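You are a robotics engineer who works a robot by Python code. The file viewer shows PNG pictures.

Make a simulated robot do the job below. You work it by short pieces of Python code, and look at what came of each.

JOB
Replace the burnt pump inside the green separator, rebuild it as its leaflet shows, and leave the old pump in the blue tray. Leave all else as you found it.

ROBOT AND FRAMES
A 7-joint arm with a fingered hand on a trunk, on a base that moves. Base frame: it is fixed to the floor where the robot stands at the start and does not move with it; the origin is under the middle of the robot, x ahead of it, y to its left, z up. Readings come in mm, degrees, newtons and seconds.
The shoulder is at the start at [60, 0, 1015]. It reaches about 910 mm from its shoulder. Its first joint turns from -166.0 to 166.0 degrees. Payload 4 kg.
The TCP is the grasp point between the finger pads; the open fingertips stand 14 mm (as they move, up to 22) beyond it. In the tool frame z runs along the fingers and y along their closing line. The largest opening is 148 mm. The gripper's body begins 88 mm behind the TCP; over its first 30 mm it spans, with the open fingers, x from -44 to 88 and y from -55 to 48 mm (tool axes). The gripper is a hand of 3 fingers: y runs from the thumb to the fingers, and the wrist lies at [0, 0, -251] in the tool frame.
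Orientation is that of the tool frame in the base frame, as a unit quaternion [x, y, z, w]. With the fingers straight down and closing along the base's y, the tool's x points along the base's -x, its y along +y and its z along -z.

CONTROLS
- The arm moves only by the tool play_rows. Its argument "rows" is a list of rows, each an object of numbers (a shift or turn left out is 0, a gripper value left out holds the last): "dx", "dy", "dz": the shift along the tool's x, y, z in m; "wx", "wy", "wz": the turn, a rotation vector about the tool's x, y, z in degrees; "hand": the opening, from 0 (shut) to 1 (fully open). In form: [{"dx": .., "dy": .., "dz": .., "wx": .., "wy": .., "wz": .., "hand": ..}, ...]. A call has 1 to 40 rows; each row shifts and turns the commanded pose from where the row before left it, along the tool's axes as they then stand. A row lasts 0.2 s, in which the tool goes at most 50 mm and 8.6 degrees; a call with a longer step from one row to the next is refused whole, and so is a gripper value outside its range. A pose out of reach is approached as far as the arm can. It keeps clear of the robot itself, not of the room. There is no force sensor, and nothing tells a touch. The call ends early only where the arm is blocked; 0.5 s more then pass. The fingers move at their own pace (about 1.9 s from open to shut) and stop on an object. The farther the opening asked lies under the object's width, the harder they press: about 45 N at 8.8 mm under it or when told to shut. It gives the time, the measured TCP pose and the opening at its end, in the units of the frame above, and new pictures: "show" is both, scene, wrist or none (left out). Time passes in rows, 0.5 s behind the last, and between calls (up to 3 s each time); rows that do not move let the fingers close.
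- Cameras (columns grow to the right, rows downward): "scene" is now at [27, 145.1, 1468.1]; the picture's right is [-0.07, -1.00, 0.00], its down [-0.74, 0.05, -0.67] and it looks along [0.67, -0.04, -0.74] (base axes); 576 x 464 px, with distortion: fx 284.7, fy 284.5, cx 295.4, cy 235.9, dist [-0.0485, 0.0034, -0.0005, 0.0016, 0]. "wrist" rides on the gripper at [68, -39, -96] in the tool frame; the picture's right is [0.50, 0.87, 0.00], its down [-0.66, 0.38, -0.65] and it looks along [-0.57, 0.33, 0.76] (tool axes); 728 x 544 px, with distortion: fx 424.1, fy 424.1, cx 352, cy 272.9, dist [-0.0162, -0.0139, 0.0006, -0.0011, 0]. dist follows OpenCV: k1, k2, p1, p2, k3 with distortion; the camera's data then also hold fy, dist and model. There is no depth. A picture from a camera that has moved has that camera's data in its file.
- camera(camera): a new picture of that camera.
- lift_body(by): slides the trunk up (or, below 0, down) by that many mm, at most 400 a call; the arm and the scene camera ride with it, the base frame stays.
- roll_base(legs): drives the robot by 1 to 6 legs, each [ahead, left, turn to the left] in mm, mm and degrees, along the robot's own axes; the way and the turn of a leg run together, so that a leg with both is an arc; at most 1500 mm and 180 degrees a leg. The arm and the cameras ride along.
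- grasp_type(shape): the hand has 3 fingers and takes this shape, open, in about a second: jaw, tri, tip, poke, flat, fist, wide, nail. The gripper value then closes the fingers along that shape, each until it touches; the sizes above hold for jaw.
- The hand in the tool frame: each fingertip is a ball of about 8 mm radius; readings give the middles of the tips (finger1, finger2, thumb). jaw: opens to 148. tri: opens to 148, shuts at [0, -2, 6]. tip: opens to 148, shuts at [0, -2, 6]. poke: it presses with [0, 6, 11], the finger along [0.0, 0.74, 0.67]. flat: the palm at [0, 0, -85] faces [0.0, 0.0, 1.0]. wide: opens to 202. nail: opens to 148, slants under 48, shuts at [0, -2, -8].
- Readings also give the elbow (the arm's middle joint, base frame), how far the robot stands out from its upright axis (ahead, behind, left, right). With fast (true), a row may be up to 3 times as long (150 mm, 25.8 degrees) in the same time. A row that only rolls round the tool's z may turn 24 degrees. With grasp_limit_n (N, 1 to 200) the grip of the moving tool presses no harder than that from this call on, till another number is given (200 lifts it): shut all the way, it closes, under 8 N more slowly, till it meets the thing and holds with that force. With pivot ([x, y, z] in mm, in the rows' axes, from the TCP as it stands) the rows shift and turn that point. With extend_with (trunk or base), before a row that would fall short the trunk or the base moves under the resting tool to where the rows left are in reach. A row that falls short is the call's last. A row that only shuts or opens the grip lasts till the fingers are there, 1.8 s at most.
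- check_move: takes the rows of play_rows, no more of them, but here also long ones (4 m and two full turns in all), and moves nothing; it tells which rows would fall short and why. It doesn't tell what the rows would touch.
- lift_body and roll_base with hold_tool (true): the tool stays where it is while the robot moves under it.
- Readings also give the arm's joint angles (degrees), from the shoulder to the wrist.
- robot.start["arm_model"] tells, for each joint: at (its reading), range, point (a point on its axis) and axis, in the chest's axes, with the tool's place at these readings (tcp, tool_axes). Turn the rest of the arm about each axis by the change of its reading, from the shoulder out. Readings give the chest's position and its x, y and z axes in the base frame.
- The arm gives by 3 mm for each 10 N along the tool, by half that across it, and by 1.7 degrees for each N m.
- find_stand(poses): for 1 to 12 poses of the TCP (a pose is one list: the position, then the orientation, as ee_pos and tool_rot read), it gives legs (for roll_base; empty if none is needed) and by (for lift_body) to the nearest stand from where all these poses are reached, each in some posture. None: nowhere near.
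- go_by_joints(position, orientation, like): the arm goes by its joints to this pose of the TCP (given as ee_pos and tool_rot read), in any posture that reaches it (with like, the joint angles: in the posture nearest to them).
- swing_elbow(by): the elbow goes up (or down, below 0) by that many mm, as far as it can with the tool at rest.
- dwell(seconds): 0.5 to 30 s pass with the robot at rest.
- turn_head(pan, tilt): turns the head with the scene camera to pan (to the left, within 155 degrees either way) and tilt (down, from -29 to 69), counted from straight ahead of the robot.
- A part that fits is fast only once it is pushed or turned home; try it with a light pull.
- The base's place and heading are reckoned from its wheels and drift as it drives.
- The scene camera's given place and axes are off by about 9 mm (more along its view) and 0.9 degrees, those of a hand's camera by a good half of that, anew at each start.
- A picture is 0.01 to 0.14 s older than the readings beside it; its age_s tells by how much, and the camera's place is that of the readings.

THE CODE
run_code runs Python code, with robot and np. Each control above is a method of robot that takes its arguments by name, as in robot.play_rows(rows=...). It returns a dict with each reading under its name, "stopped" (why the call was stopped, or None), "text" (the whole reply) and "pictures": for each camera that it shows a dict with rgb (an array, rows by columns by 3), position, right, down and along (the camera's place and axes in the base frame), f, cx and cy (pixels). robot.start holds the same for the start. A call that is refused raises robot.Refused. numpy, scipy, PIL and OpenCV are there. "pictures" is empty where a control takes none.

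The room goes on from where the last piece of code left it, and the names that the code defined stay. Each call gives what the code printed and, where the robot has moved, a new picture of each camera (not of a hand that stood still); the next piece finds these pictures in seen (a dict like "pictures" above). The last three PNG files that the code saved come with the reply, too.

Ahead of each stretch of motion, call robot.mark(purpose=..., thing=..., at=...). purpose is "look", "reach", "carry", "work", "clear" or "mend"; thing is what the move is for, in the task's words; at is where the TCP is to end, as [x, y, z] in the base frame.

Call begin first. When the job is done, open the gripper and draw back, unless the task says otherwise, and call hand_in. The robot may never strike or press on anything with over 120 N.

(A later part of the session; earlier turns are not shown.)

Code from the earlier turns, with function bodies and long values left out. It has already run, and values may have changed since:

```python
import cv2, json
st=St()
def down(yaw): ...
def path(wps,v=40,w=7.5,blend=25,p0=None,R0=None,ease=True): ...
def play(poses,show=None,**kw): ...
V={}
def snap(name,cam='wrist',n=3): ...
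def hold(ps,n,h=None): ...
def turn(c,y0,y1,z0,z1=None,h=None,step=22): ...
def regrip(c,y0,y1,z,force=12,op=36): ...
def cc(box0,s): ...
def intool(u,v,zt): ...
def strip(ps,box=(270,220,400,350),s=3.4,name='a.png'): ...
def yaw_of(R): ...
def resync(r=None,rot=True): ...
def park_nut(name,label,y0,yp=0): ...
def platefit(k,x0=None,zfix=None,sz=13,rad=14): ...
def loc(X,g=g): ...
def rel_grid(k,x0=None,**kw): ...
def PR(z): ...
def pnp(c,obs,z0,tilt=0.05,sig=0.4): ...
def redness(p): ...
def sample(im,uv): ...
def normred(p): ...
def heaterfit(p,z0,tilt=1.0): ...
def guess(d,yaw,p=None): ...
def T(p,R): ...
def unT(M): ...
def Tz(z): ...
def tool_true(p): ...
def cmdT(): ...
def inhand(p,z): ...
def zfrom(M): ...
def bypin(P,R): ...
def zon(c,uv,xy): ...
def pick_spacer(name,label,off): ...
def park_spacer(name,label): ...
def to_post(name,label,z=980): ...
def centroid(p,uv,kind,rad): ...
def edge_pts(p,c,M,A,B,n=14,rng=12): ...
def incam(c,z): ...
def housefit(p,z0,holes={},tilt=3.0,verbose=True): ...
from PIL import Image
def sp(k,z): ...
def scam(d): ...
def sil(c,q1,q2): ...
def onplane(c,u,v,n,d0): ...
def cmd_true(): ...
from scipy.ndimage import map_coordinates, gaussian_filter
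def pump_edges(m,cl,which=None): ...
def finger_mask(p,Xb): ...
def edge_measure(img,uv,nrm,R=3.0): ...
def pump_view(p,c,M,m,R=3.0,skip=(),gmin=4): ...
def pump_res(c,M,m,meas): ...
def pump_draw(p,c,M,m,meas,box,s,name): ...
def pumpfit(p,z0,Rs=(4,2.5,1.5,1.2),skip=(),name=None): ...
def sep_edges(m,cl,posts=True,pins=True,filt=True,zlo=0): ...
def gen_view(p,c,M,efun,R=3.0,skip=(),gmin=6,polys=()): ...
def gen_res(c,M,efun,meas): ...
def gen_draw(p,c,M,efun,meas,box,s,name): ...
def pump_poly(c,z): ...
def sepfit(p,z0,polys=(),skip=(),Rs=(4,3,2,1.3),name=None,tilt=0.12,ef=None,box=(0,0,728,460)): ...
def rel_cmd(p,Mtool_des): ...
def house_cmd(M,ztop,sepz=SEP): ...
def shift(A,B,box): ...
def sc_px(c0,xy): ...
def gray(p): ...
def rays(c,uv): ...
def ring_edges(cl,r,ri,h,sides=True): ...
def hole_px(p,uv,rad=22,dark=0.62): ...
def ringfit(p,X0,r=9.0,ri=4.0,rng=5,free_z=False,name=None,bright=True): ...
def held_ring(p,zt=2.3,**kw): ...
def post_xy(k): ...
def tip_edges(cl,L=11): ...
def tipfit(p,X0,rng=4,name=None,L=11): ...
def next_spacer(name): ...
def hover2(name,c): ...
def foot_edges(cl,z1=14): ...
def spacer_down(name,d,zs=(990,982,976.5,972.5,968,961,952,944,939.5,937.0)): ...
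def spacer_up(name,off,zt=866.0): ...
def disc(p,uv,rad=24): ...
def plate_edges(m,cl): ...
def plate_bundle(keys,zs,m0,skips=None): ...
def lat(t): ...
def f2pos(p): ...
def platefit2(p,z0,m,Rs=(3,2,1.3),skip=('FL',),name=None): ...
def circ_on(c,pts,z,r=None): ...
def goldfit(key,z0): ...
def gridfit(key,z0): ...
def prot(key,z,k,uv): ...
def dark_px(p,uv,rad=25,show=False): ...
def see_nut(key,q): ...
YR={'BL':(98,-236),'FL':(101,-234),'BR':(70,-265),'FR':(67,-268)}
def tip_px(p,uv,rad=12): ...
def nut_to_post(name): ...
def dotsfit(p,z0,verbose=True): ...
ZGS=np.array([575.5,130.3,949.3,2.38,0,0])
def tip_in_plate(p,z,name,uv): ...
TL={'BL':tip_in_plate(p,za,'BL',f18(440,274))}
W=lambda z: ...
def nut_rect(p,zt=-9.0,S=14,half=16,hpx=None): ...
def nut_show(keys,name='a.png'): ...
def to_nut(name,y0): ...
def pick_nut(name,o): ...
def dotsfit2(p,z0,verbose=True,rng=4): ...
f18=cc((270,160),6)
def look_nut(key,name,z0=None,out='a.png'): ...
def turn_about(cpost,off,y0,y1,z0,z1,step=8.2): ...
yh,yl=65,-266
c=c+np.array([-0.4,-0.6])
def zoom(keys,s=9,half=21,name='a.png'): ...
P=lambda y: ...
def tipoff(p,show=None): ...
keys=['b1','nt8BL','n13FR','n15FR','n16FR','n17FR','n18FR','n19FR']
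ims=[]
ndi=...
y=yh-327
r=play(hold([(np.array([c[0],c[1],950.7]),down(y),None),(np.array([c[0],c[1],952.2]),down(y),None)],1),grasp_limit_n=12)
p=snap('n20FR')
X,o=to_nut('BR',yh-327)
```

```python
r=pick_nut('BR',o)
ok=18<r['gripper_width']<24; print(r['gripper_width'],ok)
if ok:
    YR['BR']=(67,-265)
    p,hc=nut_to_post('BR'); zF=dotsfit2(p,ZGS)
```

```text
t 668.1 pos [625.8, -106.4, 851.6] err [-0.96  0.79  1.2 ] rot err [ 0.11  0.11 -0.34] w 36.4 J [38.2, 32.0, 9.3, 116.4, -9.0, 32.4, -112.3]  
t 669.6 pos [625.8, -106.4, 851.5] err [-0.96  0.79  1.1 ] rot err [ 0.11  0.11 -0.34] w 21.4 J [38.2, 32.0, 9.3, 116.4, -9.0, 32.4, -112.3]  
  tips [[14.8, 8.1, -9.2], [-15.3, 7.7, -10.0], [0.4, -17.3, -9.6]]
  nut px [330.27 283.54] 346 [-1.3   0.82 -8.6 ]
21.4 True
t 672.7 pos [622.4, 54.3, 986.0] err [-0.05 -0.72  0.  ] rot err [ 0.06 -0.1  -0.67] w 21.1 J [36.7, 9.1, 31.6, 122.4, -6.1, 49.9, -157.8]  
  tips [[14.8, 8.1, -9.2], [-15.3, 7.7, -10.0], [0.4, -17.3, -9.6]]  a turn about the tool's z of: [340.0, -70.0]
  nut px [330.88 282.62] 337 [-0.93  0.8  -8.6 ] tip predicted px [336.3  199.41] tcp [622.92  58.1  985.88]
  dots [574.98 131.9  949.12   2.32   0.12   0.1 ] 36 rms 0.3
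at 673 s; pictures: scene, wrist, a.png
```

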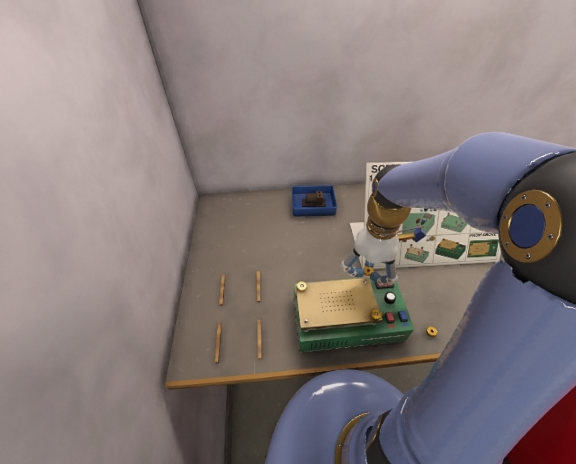

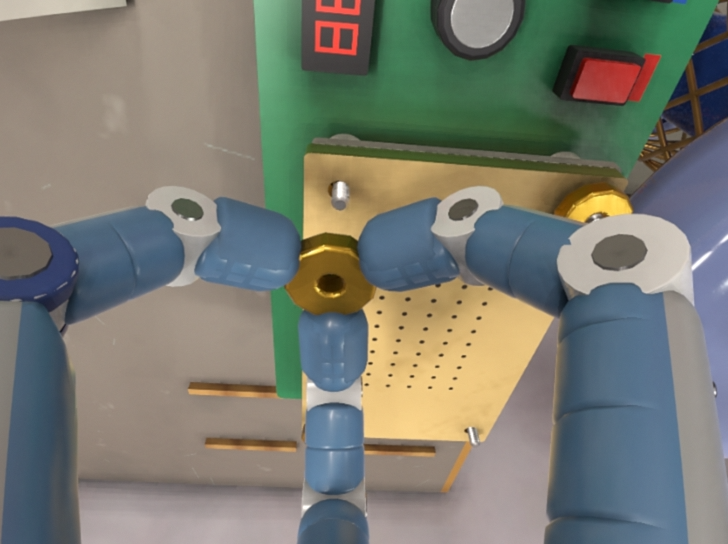

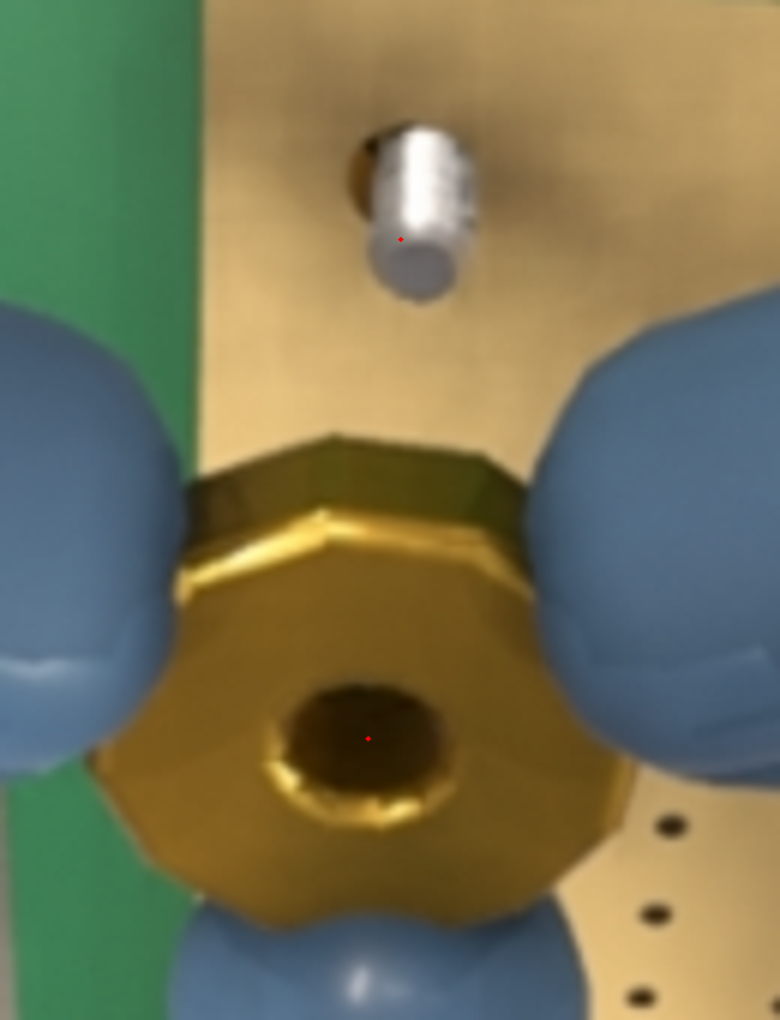

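```python
name='BR'; yh,yl=67,-266
p=V['nhBR']; TL['BR']=tip_in_plate(p,zF,'BR',f18(420,270)); print(TL)
Xt=(Tz(zF)@np.r_[TL['BR'],1])[:3]; Tt=tool_true(p); pin=(np.linalg.inv(Tt)@np.r_[Xt,1])[:3]; print('tip',Xt,'in tool',pin)
for zt in (-10.3,-10.8,-11.3): print(zt,intool(*f18(364,751),zt))
print('FR shallow',intool(*f18(341,745),-10.8),'FR in bore',intool(*cc((270,215),6)(339,428),-12.3))
nut=intool(*f18(364,751),-10.8)
d=Tt[:3,:3]@np.r_[(pin-nut)[:2],0]; c=st.p[:2]+d[:2]; print(d,c)
robot.mark(purpose='carry',thing='nut',at=[c[0],c[1],951])
r=play(hold(path([([c[0],c[1],973],down(yh),None,6),([c[0],c[1],959.8],down(yh),None,5)],blend=3),1))
p,z=look_nut('n1BR','BR')
```

```text
{'BL': array([42.95, 76.71,  9.3 ]), 'FR': array([-44.91, -77.51,   9.3 ]), 'BR': array([ 43.12, -76.71,   9.3 ])}
tip [621.18  56.97 958.18] in tool [ 1.79  1.18 27.7 ]
-10.3 [ -0.31   0.34 -10.3 ]
-10.8 [  0.1    0.14 -10.8 ]
-11.3 [  0.5   -0.07 -11.3 ]
FR shallow [ -0.1  -0.9 -10.8] FR in bore [  0.41  -1.2  -12.3 ]
[-1.64 -1.13 -0.01] [620.82  53.89]
t 674.4 pos [618.8, 55.6, 959.7] err [-2.02  1.71 -0.1 ] rot err [ 0.06 -0.1  -0.67] w 21.1 J [35.8, 11.8, 30.9, 124.9, -8.3, 45.2, -155.9]  
  dots [572.71 129.62 949.2    2.27   0.14   0.17] 36 rms 0.38
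  post in tool [ 0.23 -1.56  1.76] post - tcp [ 1.33 -0.84] tcp over plate 11.06
at 674 s; pictures: scene, wrist, a.png
```

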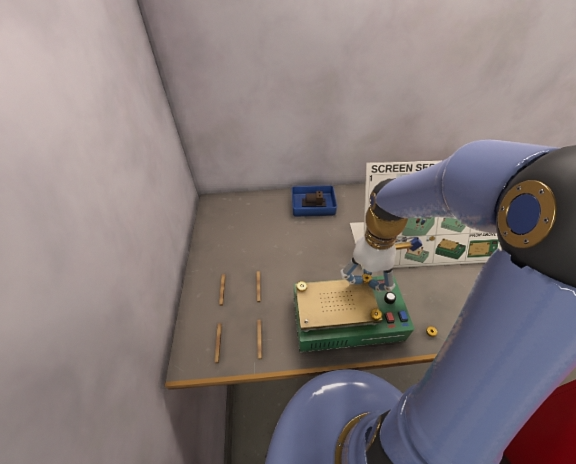

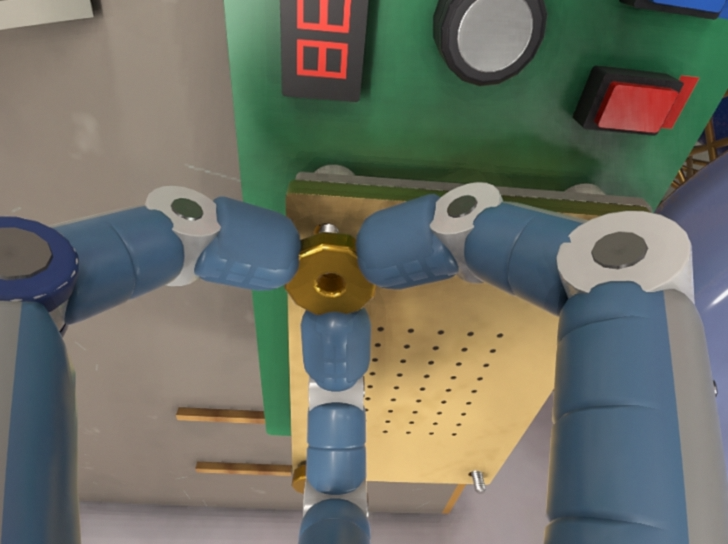

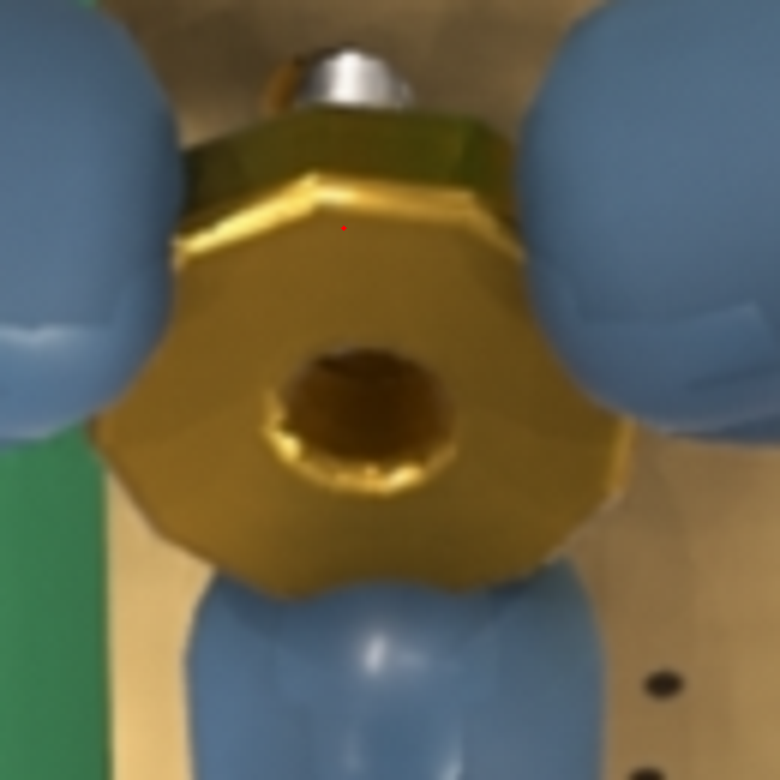

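```python
nut=intool(*cc((270,215),6)(362,417),-10.8); print(nut)
def post_in_tool(p,z,name): return (np.linalg.inv(tool_true(p))@Tz(z)@np.r_[TL[name],1])[:3]
e=post_in_tool(p,z,name)-nut; d=tool_true(p)[:3,:3]@np.r_[e[:2],0]; c=st.p[:2]+d[:2]; print(e,c)
r=play(hold([(np.array([c[0],c[1],958.3]),down(yh),None),(np.array([c[0],c[1],956.8]),down(yh),None)],1))
p,z=look_nut('n2BR','BR'); e=post_in_tool(p,z,name)-nut; print(e)
if np.hypot(*e[:2])<0.55:
    r=play(hold(path([([c[0],c[1],952.3],down(yh),None,1.8)],blend=1),1)); print(r['fingertips'])
    p,z=look_nut('n3BR','BR'); print(dark_px(p,(329,282)))
```

```text
[  0.26  -0.05 -10.8 ]
[-0.03 -1.5  12.56] [622.21  53.31]
t 675.1 pos [620.5, 55.2, 958.1] err [-1.71  1.89  1.3 ] rot err [ 0.06 -0.1  -0.67] w 21.1 J [35.6, 12.4, 30.8, 124.7, -8.7, 44.9, -155.5]  
  dots [574.73 129.61 948.17   2.36   0.12   0.2 ] 42 rms 0.36
  post in tool [ 0.96  0.07 -0.61] post - tcp [-0.45 -0.86] tcp over plate 8.69
[ 0.7   0.12 10.19]
at 675 s; pictures: scene, wrist, a.png
```

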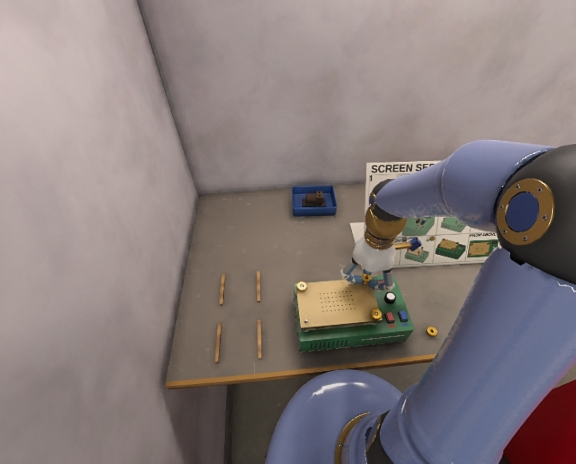

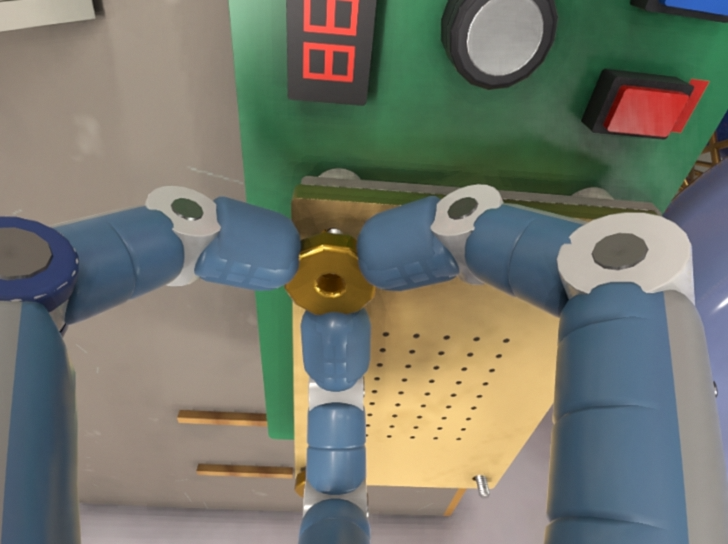

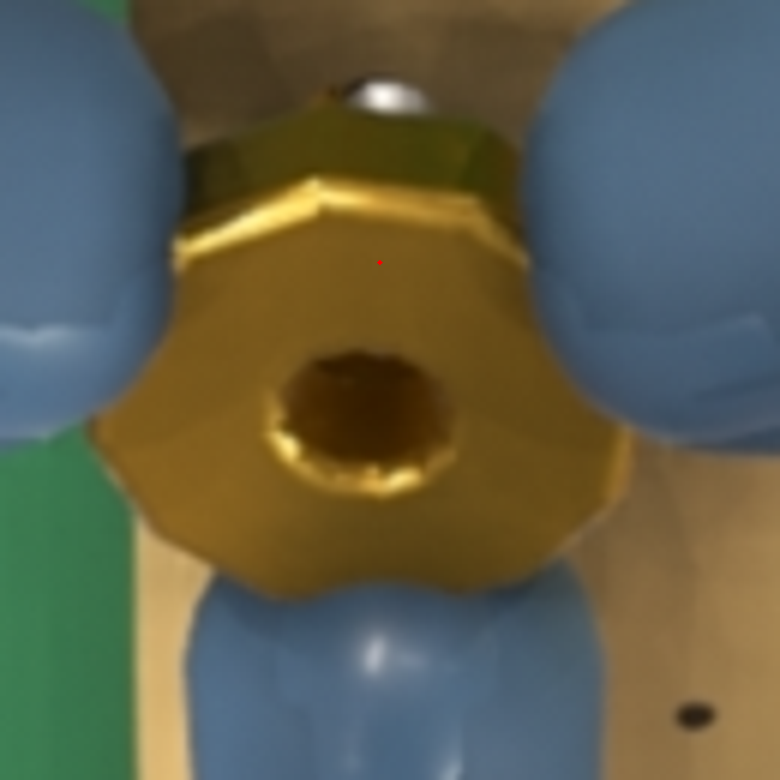

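```python
d=tool_true(p)[:3,:3]@np.r_[0.55,0.15,0]; c=st.p[:2]+d[:2]
r=play(hold(path([([c[0],c[1],955.8],down(yh),None,1.5),([c[0],c[1],952.3],down(yh),None,1.8)],blend=0.5),1)); print(r['fingertips'])
p,z=look_nut('n3BR','BR'); print(dark_px(p,(329,282)))
```

```text
t 676.4 pos [620.6, 54.5, 952.5] err [-1.25  1.63  0.2 ] rot err [ 0.06 -0.1  -0.67] w 17.7 J [35.5, 13.0, 30.6, 124.9, -9.3, 44.1, -155.2]  
[[13.1, 7.9, -10.9], [-12.6, 6.4, -8.9], [-0.3, -16.7, -9.3]]
  dots [574.89 130.67 950.59   2.32   0.16   0.15] 43 rms 0.34
  post in tool [-0.04  0.57 -5.32] post - tcp [-0.52  0.25] tcp over plate 3.98
(array([331.44, 282.52]), 321)
at 676 s; pictures: scene, wrist, a.png
```

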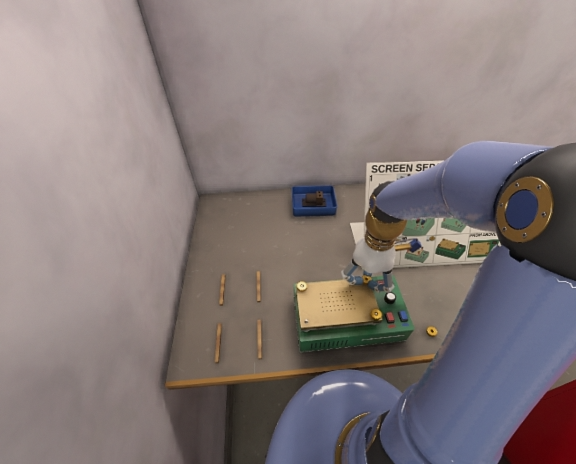

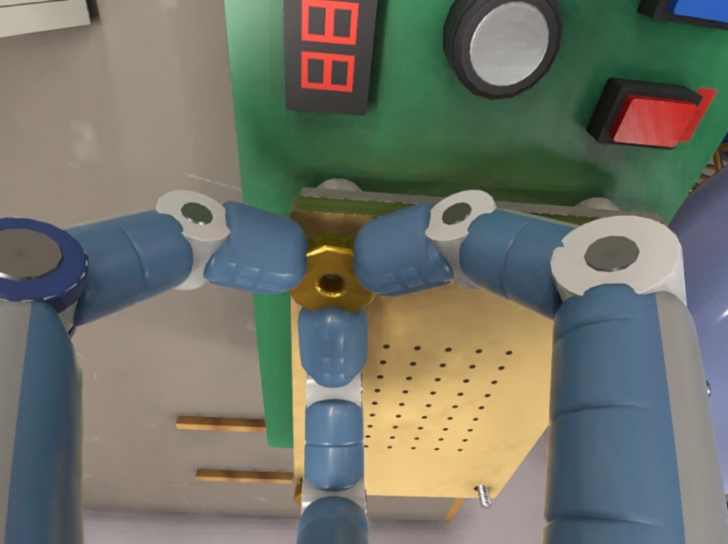

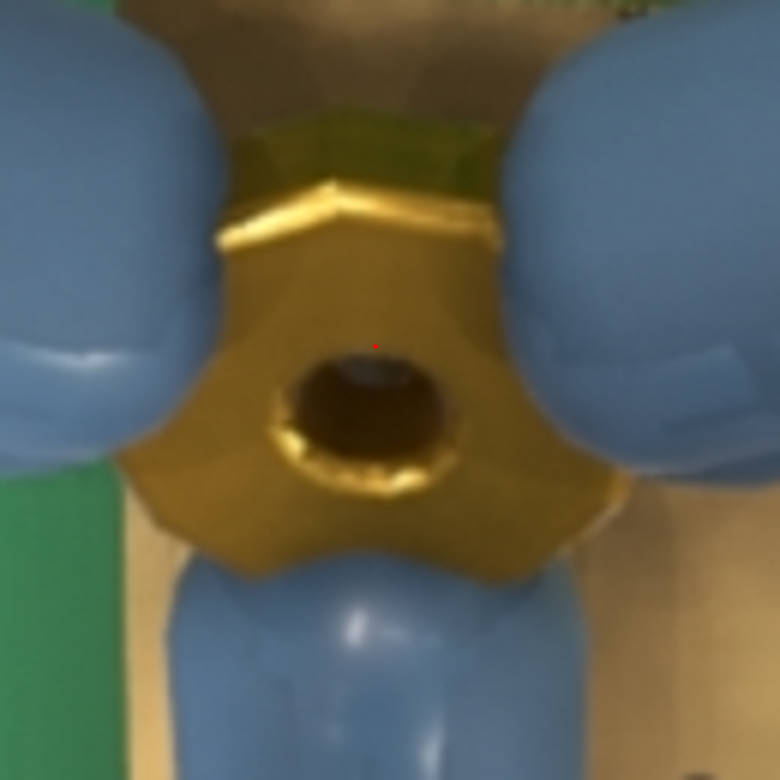

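```python
robot.mark(purpose='work',thing='nut (screw on)',at=[c[0],c[1],949.5])
r=play(turn(c,yh,yl,951.5,950.7,step=21)); print(r['fingertips']); p1,z=look_nut('n4BR','BR')
strip([V['n3BR'],p1],s=5)
```

```text
t 680.4 pos [621.0, 54.6, 950.8] err [-0.85  1.73  0.1 ] rot err [ 0.16  0.01 -0.68] w 17.2 J [-10.3, 12.2, -19.6, 125.0, 6.0, 43.6, 163.3]  
[[13.9, 6.9, -9.0], [-12.6, 6.4, -8.9], [-0.3, -16.7, -9.3]]
  dots [575.12 129.1  948.93   2.25   0.06   0.1 ] 20 rms 0.32
  post in tool [ 0.32  0.33 -7.21] post - tcp [-0.31 -0.34] tcp over plate 2.09
at 680 s; pictures: scene, wrist, a.png
```

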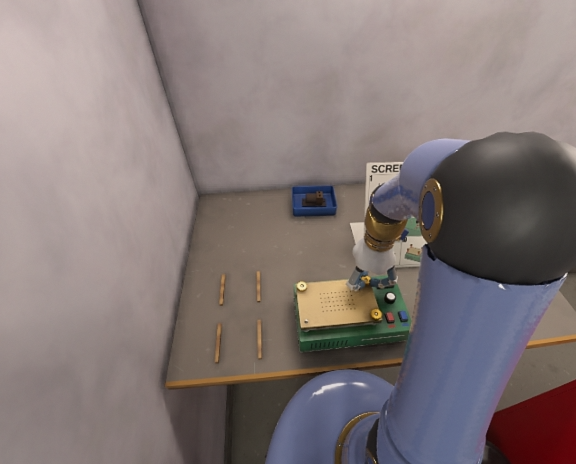

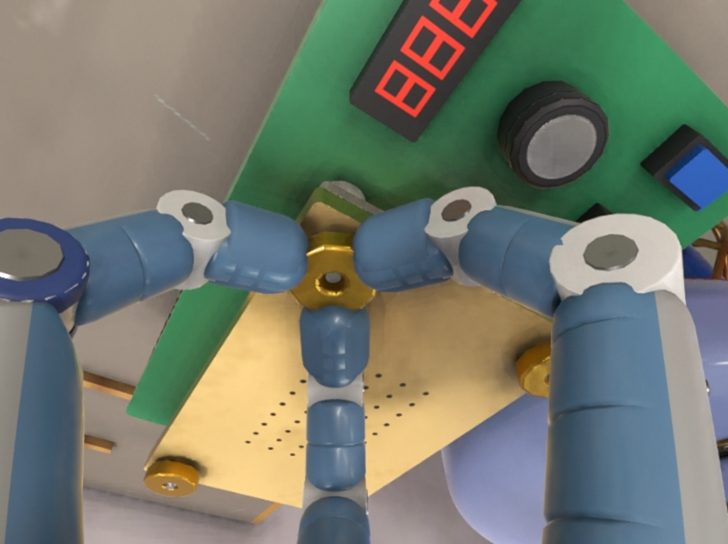

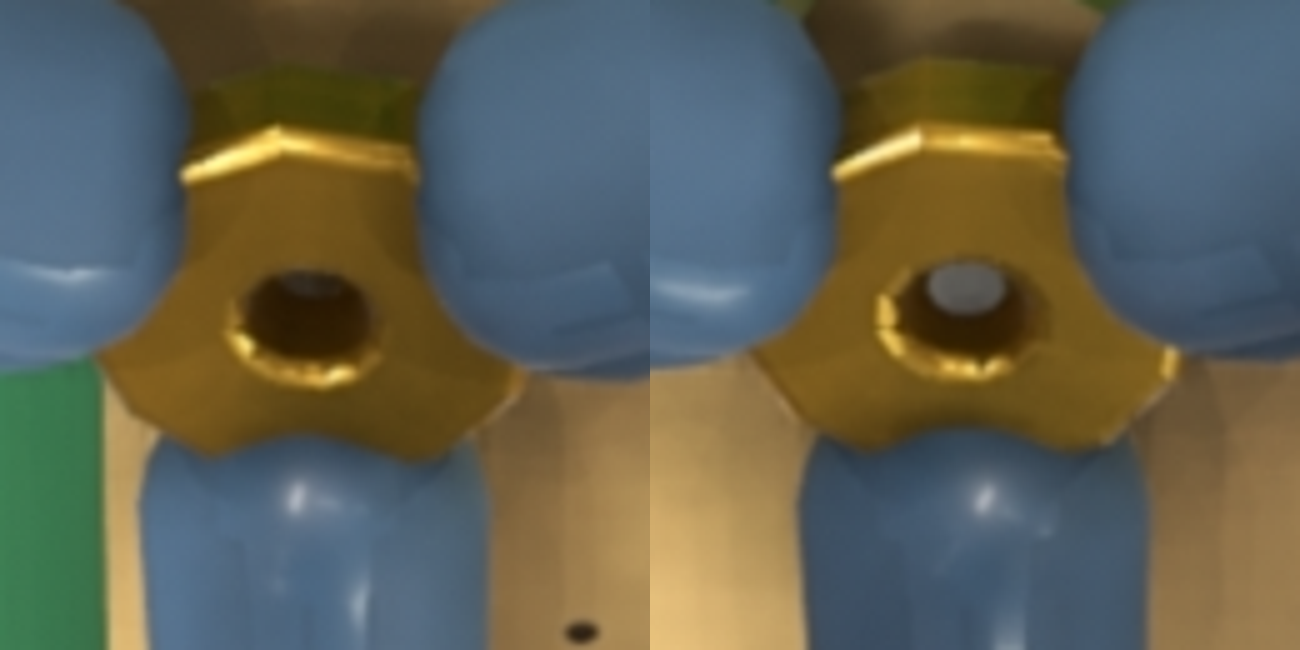

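```python
ps_=[]
for i,(za,zb) in enumerate([(951.0,950.2),(950.4,949.6),(950.0,949.4)]):
    r=regrip(c,yl,yh,za); r=play(turn(c,yh,yl,za-0.2,zb,step=23)); print(r['fingertips']); p1,z=look_nut('n%dBR'%(5+i),'BR'); ps_.append(p1)
strip(ps_+[V['n19FR']],s=3)
```

```text
t 685.4 pos [619.8, 54.4, 952.1] err [-2.05  1.53  1.1 ] rot err [-0.09  0.35 -0.16] w 35.0 J [35.5, 13.4, 30.8, 124.7, -9.9, 44.4, -155.0]  
t 686.7 pos [620.1, 55.0, 950.7] err [-1.75  2.13 -0.3 ] rot err [ 0.06  0.32 -0.57] w 20.0 J [35.4, 13.4, 30.7, 124.8, -9.9, 44.3, -154.6]  
  tips [[14.7, 9.2, -9.2], [-14.4, 7.6, -8.6], [0.6, -17.9, -8.9]]
t 690.3 pos [618.9, 54.2, 949.4] err [-2.95  1.33 -0.8 ] rot err [ 0.17 -0.16 -0.51] w 19.7 J [-10.6, 12.3, -20.0, 125.3, 6.2, 43.3, 163.1]  
[[14.8, 8.2, -9.6], [-14.4, 7.6, -8.6], [0.6, -17.9, -8.9]]
  dots [574.97 129.99 949.14   2.21   0.06   0.18] 22 rms 0.41
  post in tool [-0.11 -0.6  -8.29] post - tcp [0.59 0.15] tcp over plate 1.01
t 695.1 pos [621.2, 53.7, 950.5] err [-0.65  0.83  0.1 ] rot err [-0.06  0.1  -0.41] w 35.6 J [35.7, 13.6, 31.1, 124.8, -10.1, 44.2, -154.5]  
t 696.6 pos [620.9, 53.8, 950.2] err [-0.95  0.93 -0.2 ] rot err [-0.06  0.1  -0.57] w 21.1 J [35.6, 13.5, 31.1, 124.9, -10.1, 44.1, -154.3]  
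  tips [[15.8, 7.8, -7.5], [-15.0, 7.7, -9.3], [0.4, -19.3, -9.2]]
t 700.3 pos [620.9, 52.8, 949.5] err [-0.95 -0.07 -0.1 ] rot err [ 0.16  0.01 -0.6 ] w 20.1 J [-10.7, 12.6, -20.2, 124.9, 6.4, 43.5, 163.0]  
[[15.4, 8.9, -8.4], [-14.5, 9.2, -9.2], [0.1, -18.0, -8.6]]
  dots [575.02 130.77 947.75   2.35   0.11   0.11] 22 rms 0.41
  post in tool [-0.63  0.73 -8.39] post - tcp [-0.76  0.58] tcp over plate 0.91
t 705.1 pos [621.9, 53.4, 950.8] err [0.05 0.53 0.8 ] rot err [-0.1  -0.06 -0.41] w 34.3 J [34.9, 13.4, 30.3, 124.9, -9.9, 43.9, -154.6]  
t 706.5 pos [622.0, 54.2, 950.4] err [0.15 1.33 0.4 ] rot err [-0.16  0.03 -0.41] w 20.3 J [34.8, 13.4, 30.3, 125.0, -10.0, 43.7, -154.5]  
  tips [[14.9, 9.2, -8.3], [-15.4, 8.1, -9.5], [0.3, -16.8, -8.9]]
t 710.2 pos [621.7, 54.0, 950.0] err [-0.15  1.13  0.6 ] rot err [ 0.08  0.08 -0.19] w 19.2 J [-11.3, 12.5, -20.6, 125.1, 6.3, 43.4, 162.9]  
[[14.9, 9.2, -8.3], [-15.0, 8.3, -7.6], [0.3, -16.8, -8.9]]
  dots [574.75 129.4  948.52   2.35   0.02   0.11] 22 rms 0.42
  post in tool [ 0.26  0.62 -9.11] post - tcp [-0.59 -0.28] tcp over plate 0.19
at 710 s; pictures: scene, wrist, a.png
```

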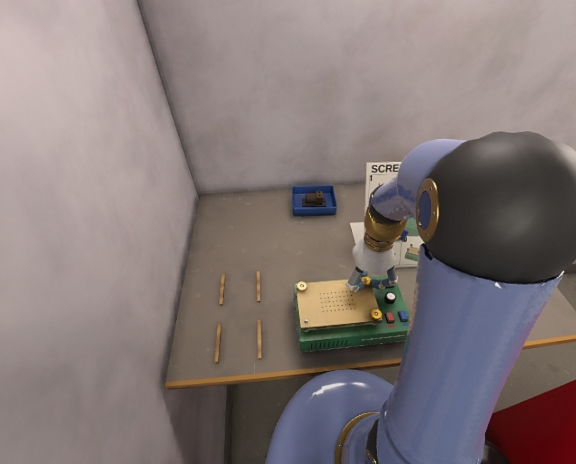

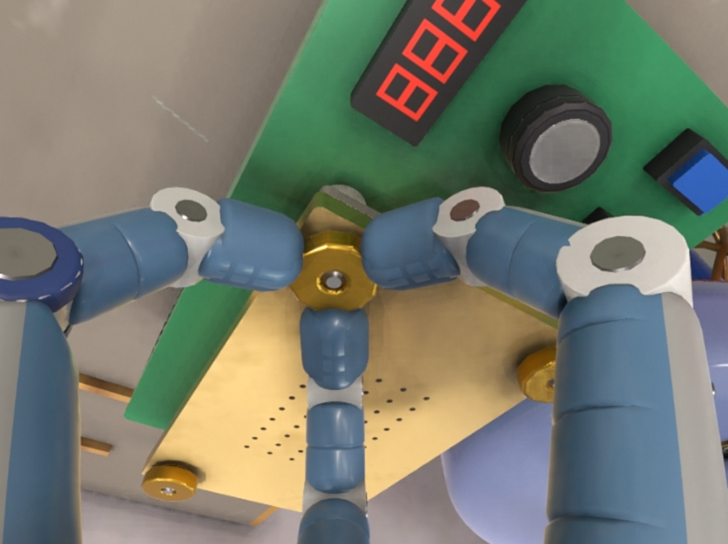

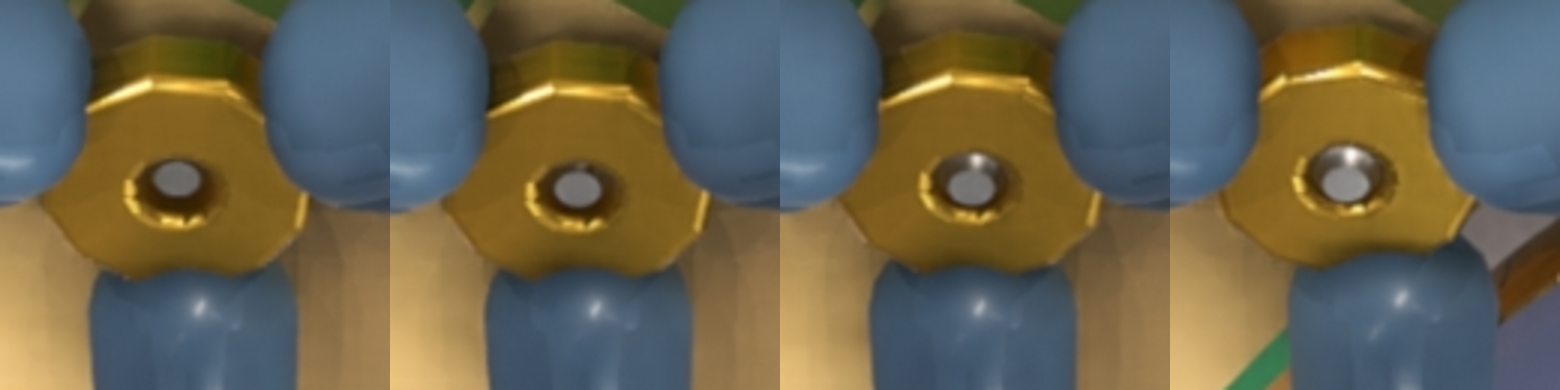

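```python
r=regrip(c,yl,yh,949.8); p0=snap('n8BR')
r=play(turn(c,yh,yh-225,949.7,949.3,step=22)); print(r['fingertips']); p1=snap('n9BR')
r=play(turn(c,yh-225,yh-265,949.3,949.3,step=12),grasp_limit_n=18); print(r['fingertips']); p2,z=look_nut('n10BR','BR')
strip([p0,p1,p2,V['n19FR']],s=3)
def zoom(keys,name='b.png'):
    ims=[]
    for k in keys:
        p=V[k]; rgb=p['rgb'].astype(float); sub=gaussian_filter(rgb[262:302,312:352],(0.6,0.6,0))
        sat=(sub[...,0]-sub[...,2])/(sub[...,0]+10); m=(sat<0.13)&(sub[...,0]>80)
        m=ndi.binary_opening(m,iterations=2); lab,nl=ndi.label(m)
        if nl: sz=ndi.sum(m,lab,range(1,nl+1)); m=lab==(1+np.argmax(sz)); yy,xx=np.nonzero(m); u=312+xx.mean(); v=262+yy.mean()
        else: u,v=331,281
        M=np.float32([[1/10,0,u-19],[0,1/10,v-19]]); ims.append(cv2.warpAffine(p['rgb'],M,(380,380),flags=cv2.INTER_CUBIC|cv2.WARP_INVERSE_MAP))
    Image.fromarray(np.hstack(ims)).save(name)
zoom(['n8BR','n9BR','n10BR','b1'])
```

```text
t 715.2 pos [621.5, 54.2, 950.5] err [-0.35  1.33  0.7 ] rot err [-0.38  0.16 -0.26] w 34.6 J [35.1, 13.5, 30.7, 125.0, -10.4, 43.9, -154.2]  
t 716.3 pos [619.8, 54.0, 949.9] err [-2.05  1.13  0.1 ] rot err [-0.22  0.13 -0.51] w 20.1 J [35.1, 13.5, 30.7, 125.1, -10.4, 43.8, -154.0]  
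  tips [[15.0, 9.2, -7.7], [-13.3, 7.6, -7.5], [0.4, -18.3, -8.0]]
t 719.2 pos [622.6, 52.6, 949.2] err [ 0.75 -0.27 -0.1 ] rot err [ 0.13 -0.09 -0.57] w 18.8 J [4.0, 11.9, -4.3, 125.1, 1.5, 43.0, 59.4]  
[[14.3, 6.0, -8.0], [-13.3, 9.8, -9.7], [0.1, -17.9, -8.3]]
t 720.4 pos [621.3, 53.6, 948.6] err [-0.55  0.73 -0.7 ] rot err [ 0.02  0.11 -0.3 ] w 17.9 J [-1.6, 12.1, -10.1, 125.0, 3.2, 43.2, 97.7]  
[[15.9, 4.7, -8.2], [-15.5, 7.0, -8.7], [0.0, -17.3, -8.6]]
  dots [574.51 128.6  950.36   2.38  -0.02   0.15] 17 rms 0.33
  post in tool [ 0.3   0.35 -9.31] post - tcp [ 0.2  -0.44] tcp over plate -0.01
at 720 s; pictures: scene, wrist, a.png, b.png
```

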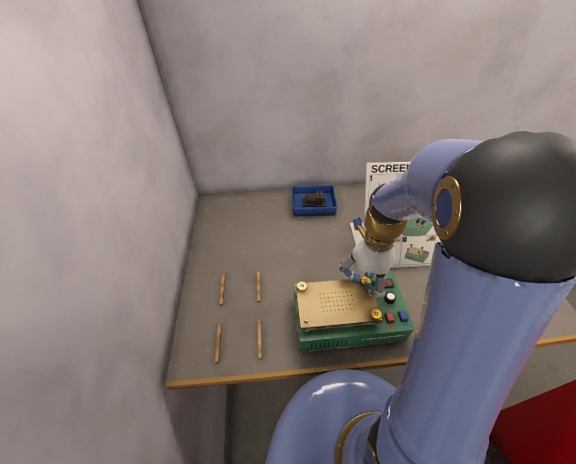

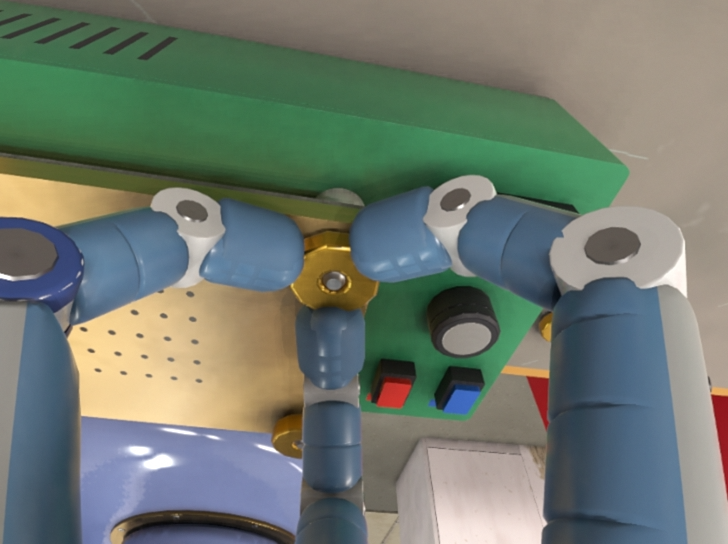

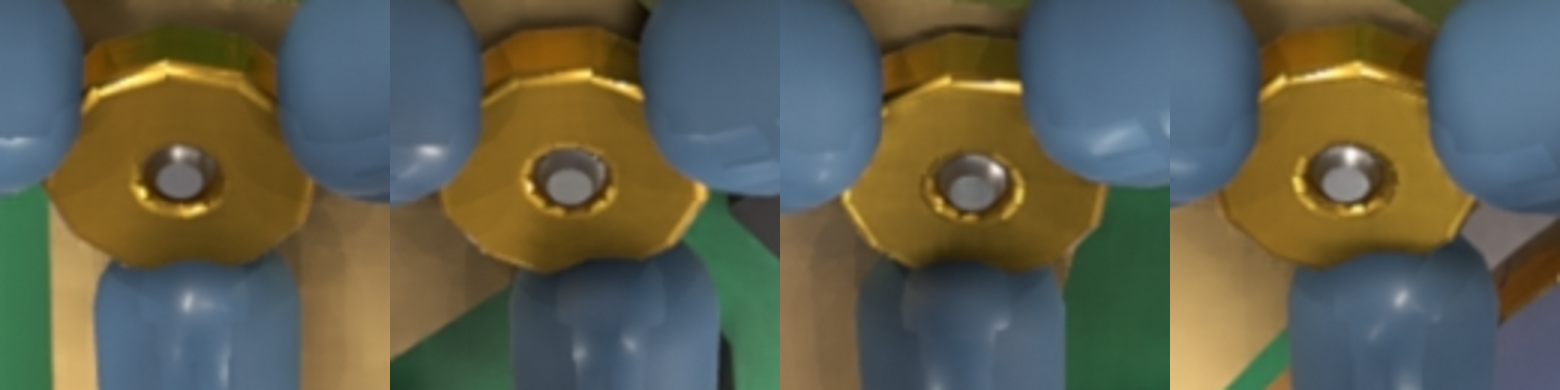

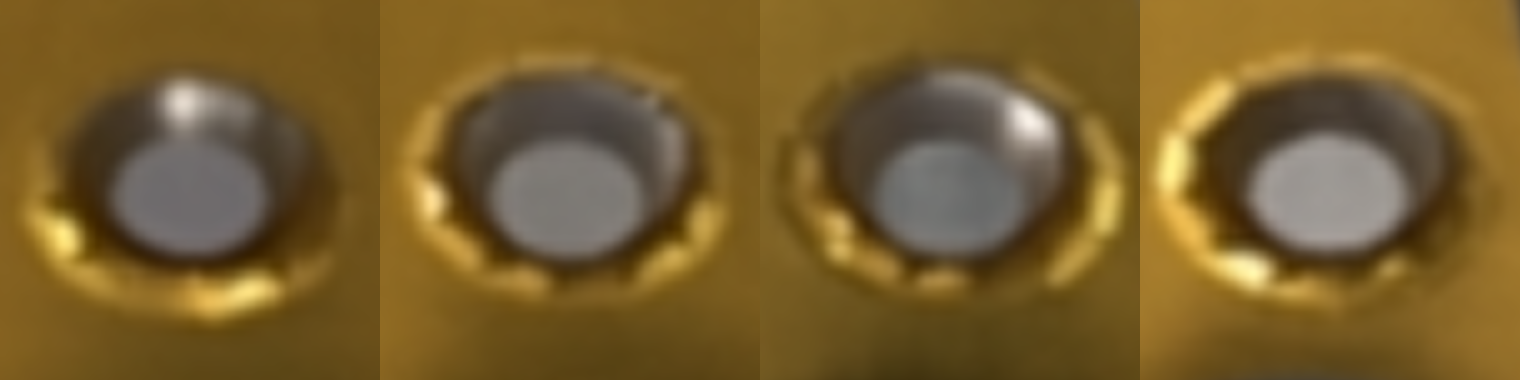

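```python
robot.mark(purpose='work',thing='nut (light pull to check)',at=[c[0],c[1],952])
y=yh-265
r=play(hold([(np.array([c[0],c[1],950.7]),down(y),None),(np.array([c[0],c[1],952.0]),down(y),None)],1),grasp_limit_n=12); print(r['fingertips'])
p=snap('n11BR'); z=dotsfit2(p,ZGS)
strip([V['n10BR'],p],s=5); zoom(['n10BR','n11BR','b1'])
```

```text
t 721.3 pos [621.7, 53.7, 950.5] err [-0.15  0.83 -1.5 ] rot err [ 0.13  0.1  -0.06] w 17.9 J [-1.5, 12.0, -10.1, 124.9, 3.2, 43.5, 97.5]  
[[14.5, 6.8, -8.2], [-16.0, 6.2, -7.6], [-0.1, -17.2, -8.5]]
  dots [575.13 129.11 948.77   2.31   0.02   0.03] 18 rms 0.22
at 721 s; pictures: scene, wrist, a.png, b.png
```

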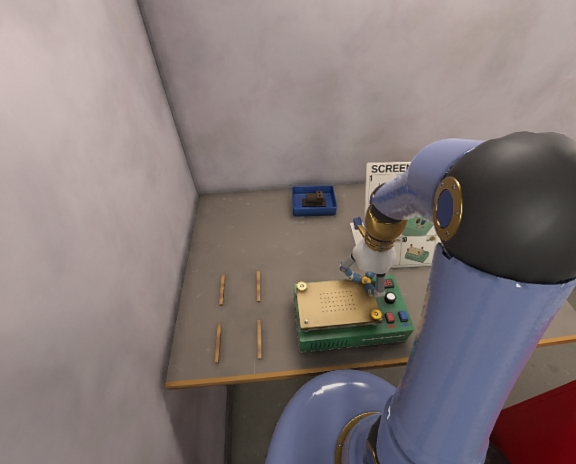

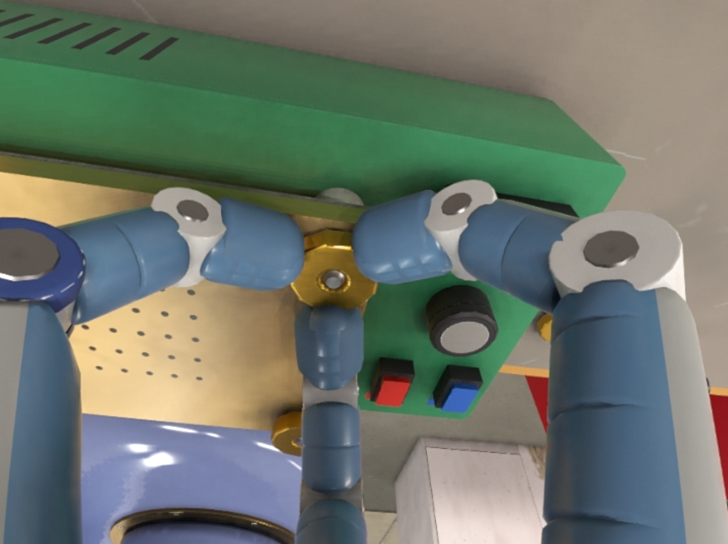

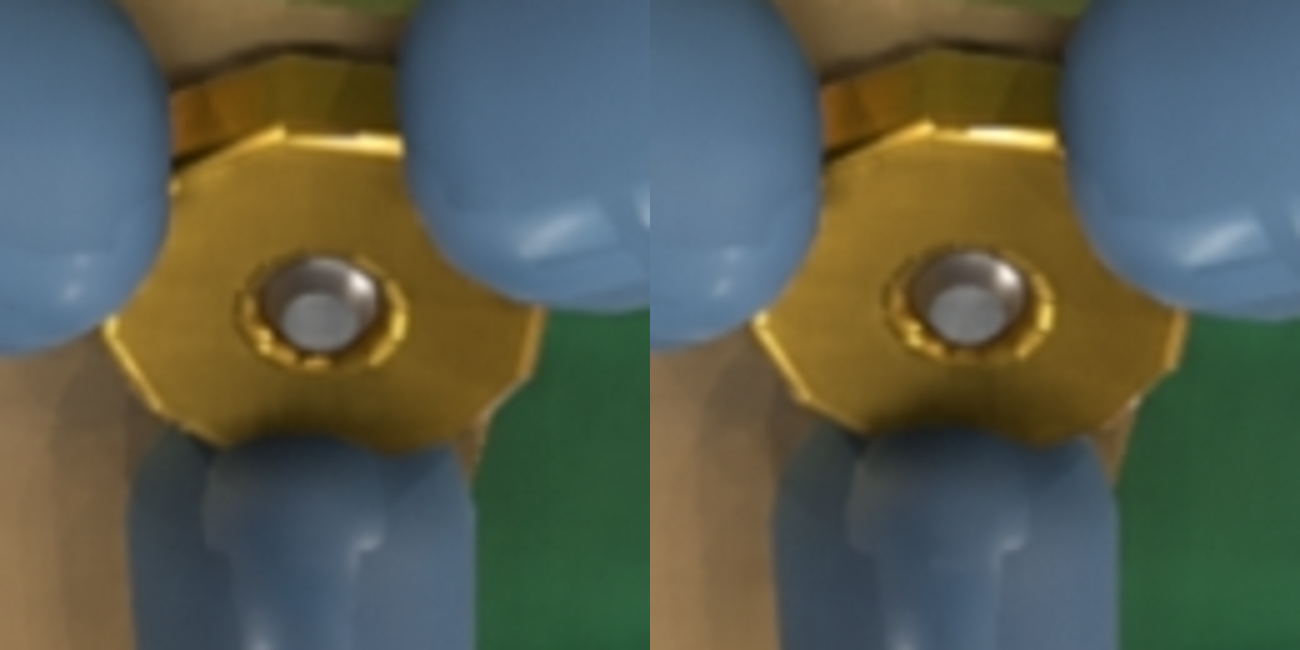

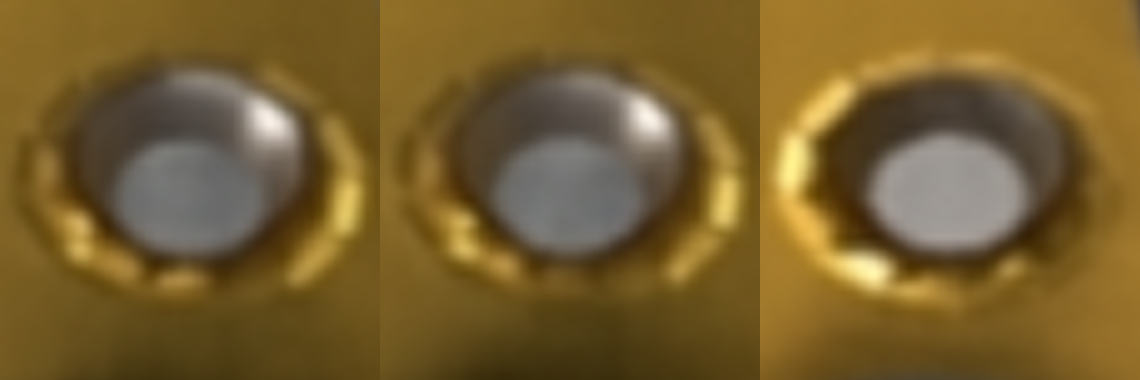

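```python
X,o=to_nut('FL',yh-265)
```

```text
t 722.9 pos [621.2, 54.4, 951.0] err [-0.65  1.53 -1.  ] rot err [ 0.02  0.11 -0.42] w 35.8 J [-1.6, 11.7, -10.2, 124.9, 3.1, 43.7, 97.9]  
  tips [[22.9, 13.9, -8.2], [-21.9, 12.9, -7.0], [0.2, -27.3, -6.7]]
t 729.2 pos [523.3, -108.7, 869.6] err [ 0.3 -0.7 -0.4] rot err [ 0.    0.11 -0.46] w 35.8 J [31.1, 20.1, -9.2, 133.6, 6.6, 26.9, -135.0]  
  nut [328.77 242.98] 401 [ 525.32 -106.28  858.7 ] [  2.58   0.22 -10.91]
at 729 s; pictures: scene, wrist, b.png
```

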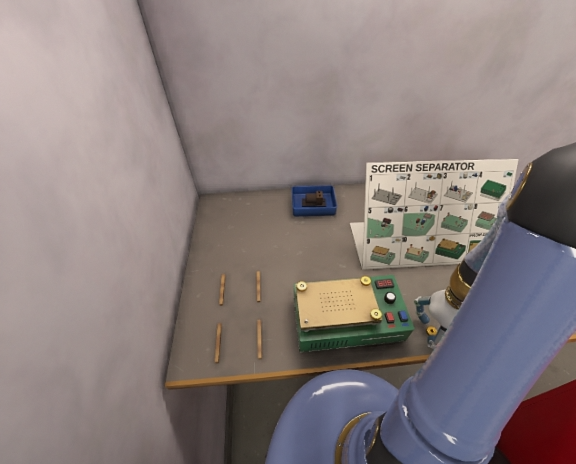

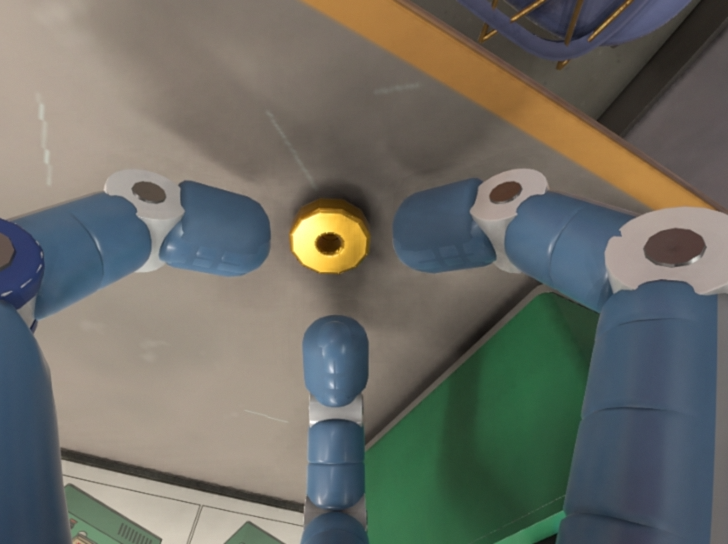

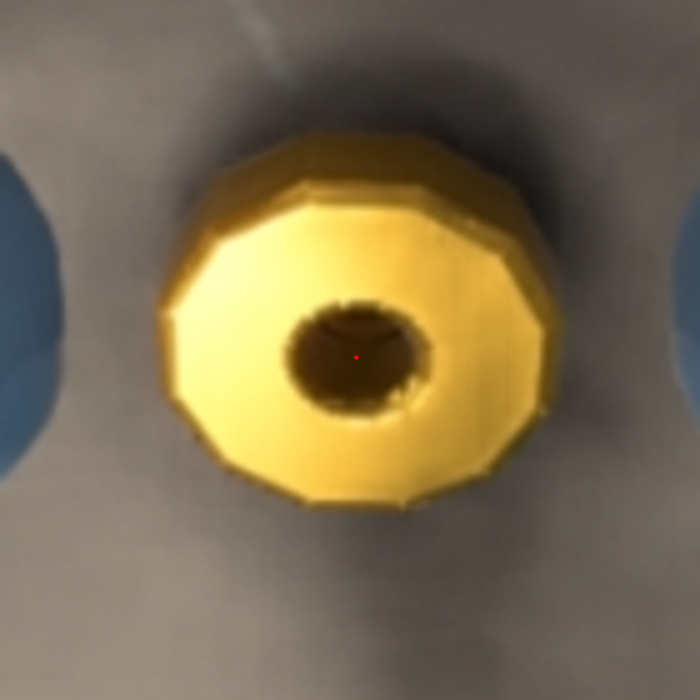

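```python
r=pick_nut('FL',o)
ok=18<r['gripper_width']<24; print(r['gripper_width'],ok)
if ok:
    YR['FL']=(97,-234)
    p,hc=nut_to_post('FL'); zF=dotsfit2(p,ZGS)
```

```text
t 730.7 pos [522.5, -106.0, 851.5] err [-2.58  1.28  1.1 ] rot err [ 0.    0.11 -0.57] w 35.8 J [31.8, 23.2, -8.1, 133.8, 7.5, 23.5, -135.5]  
t 732.1 pos [522.5, -106.0, 851.5] err [-2.58  1.28  1.1 ] rot err [-0.11  0.11 -0.57] w 21.3 J [31.8, 23.2, -8.1, 133.8, 7.5, 23.5, -135.5]  
  tips [[13.9, 8.0, -9.7], [-13.5, 7.5, -8.5], [0.5, -18.5, -8.8]]
  nut px [325.09 283.7 ] 357 [-2.05 -0.36 -8.6 ]
21.3 True
t 736.0 pos [529.4, 207.1, 987.8] err [0.65 1.72 1.8 ] rot err [-0.   -0.   -0.27] w 20.8 J [2.4, -4.4, 24.1, 136.0, 2.5, 48.0, -166.8]  
  tips [[13.9, 8.0, -9.7], [-15.8, 6.7, -9.5], [0.5, -18.5, -8.8]]  a turn about the tool's z of: [360.0, 0.0]
  nut px [323.   283.31] 311 [-2.22 -0.91 -8.6 ] tip predicted px [338.3  201.35] tcp [529.11 207.23 987.67]
  few dots 3
at 736 s; pictures: scene, wrist, a.png
```

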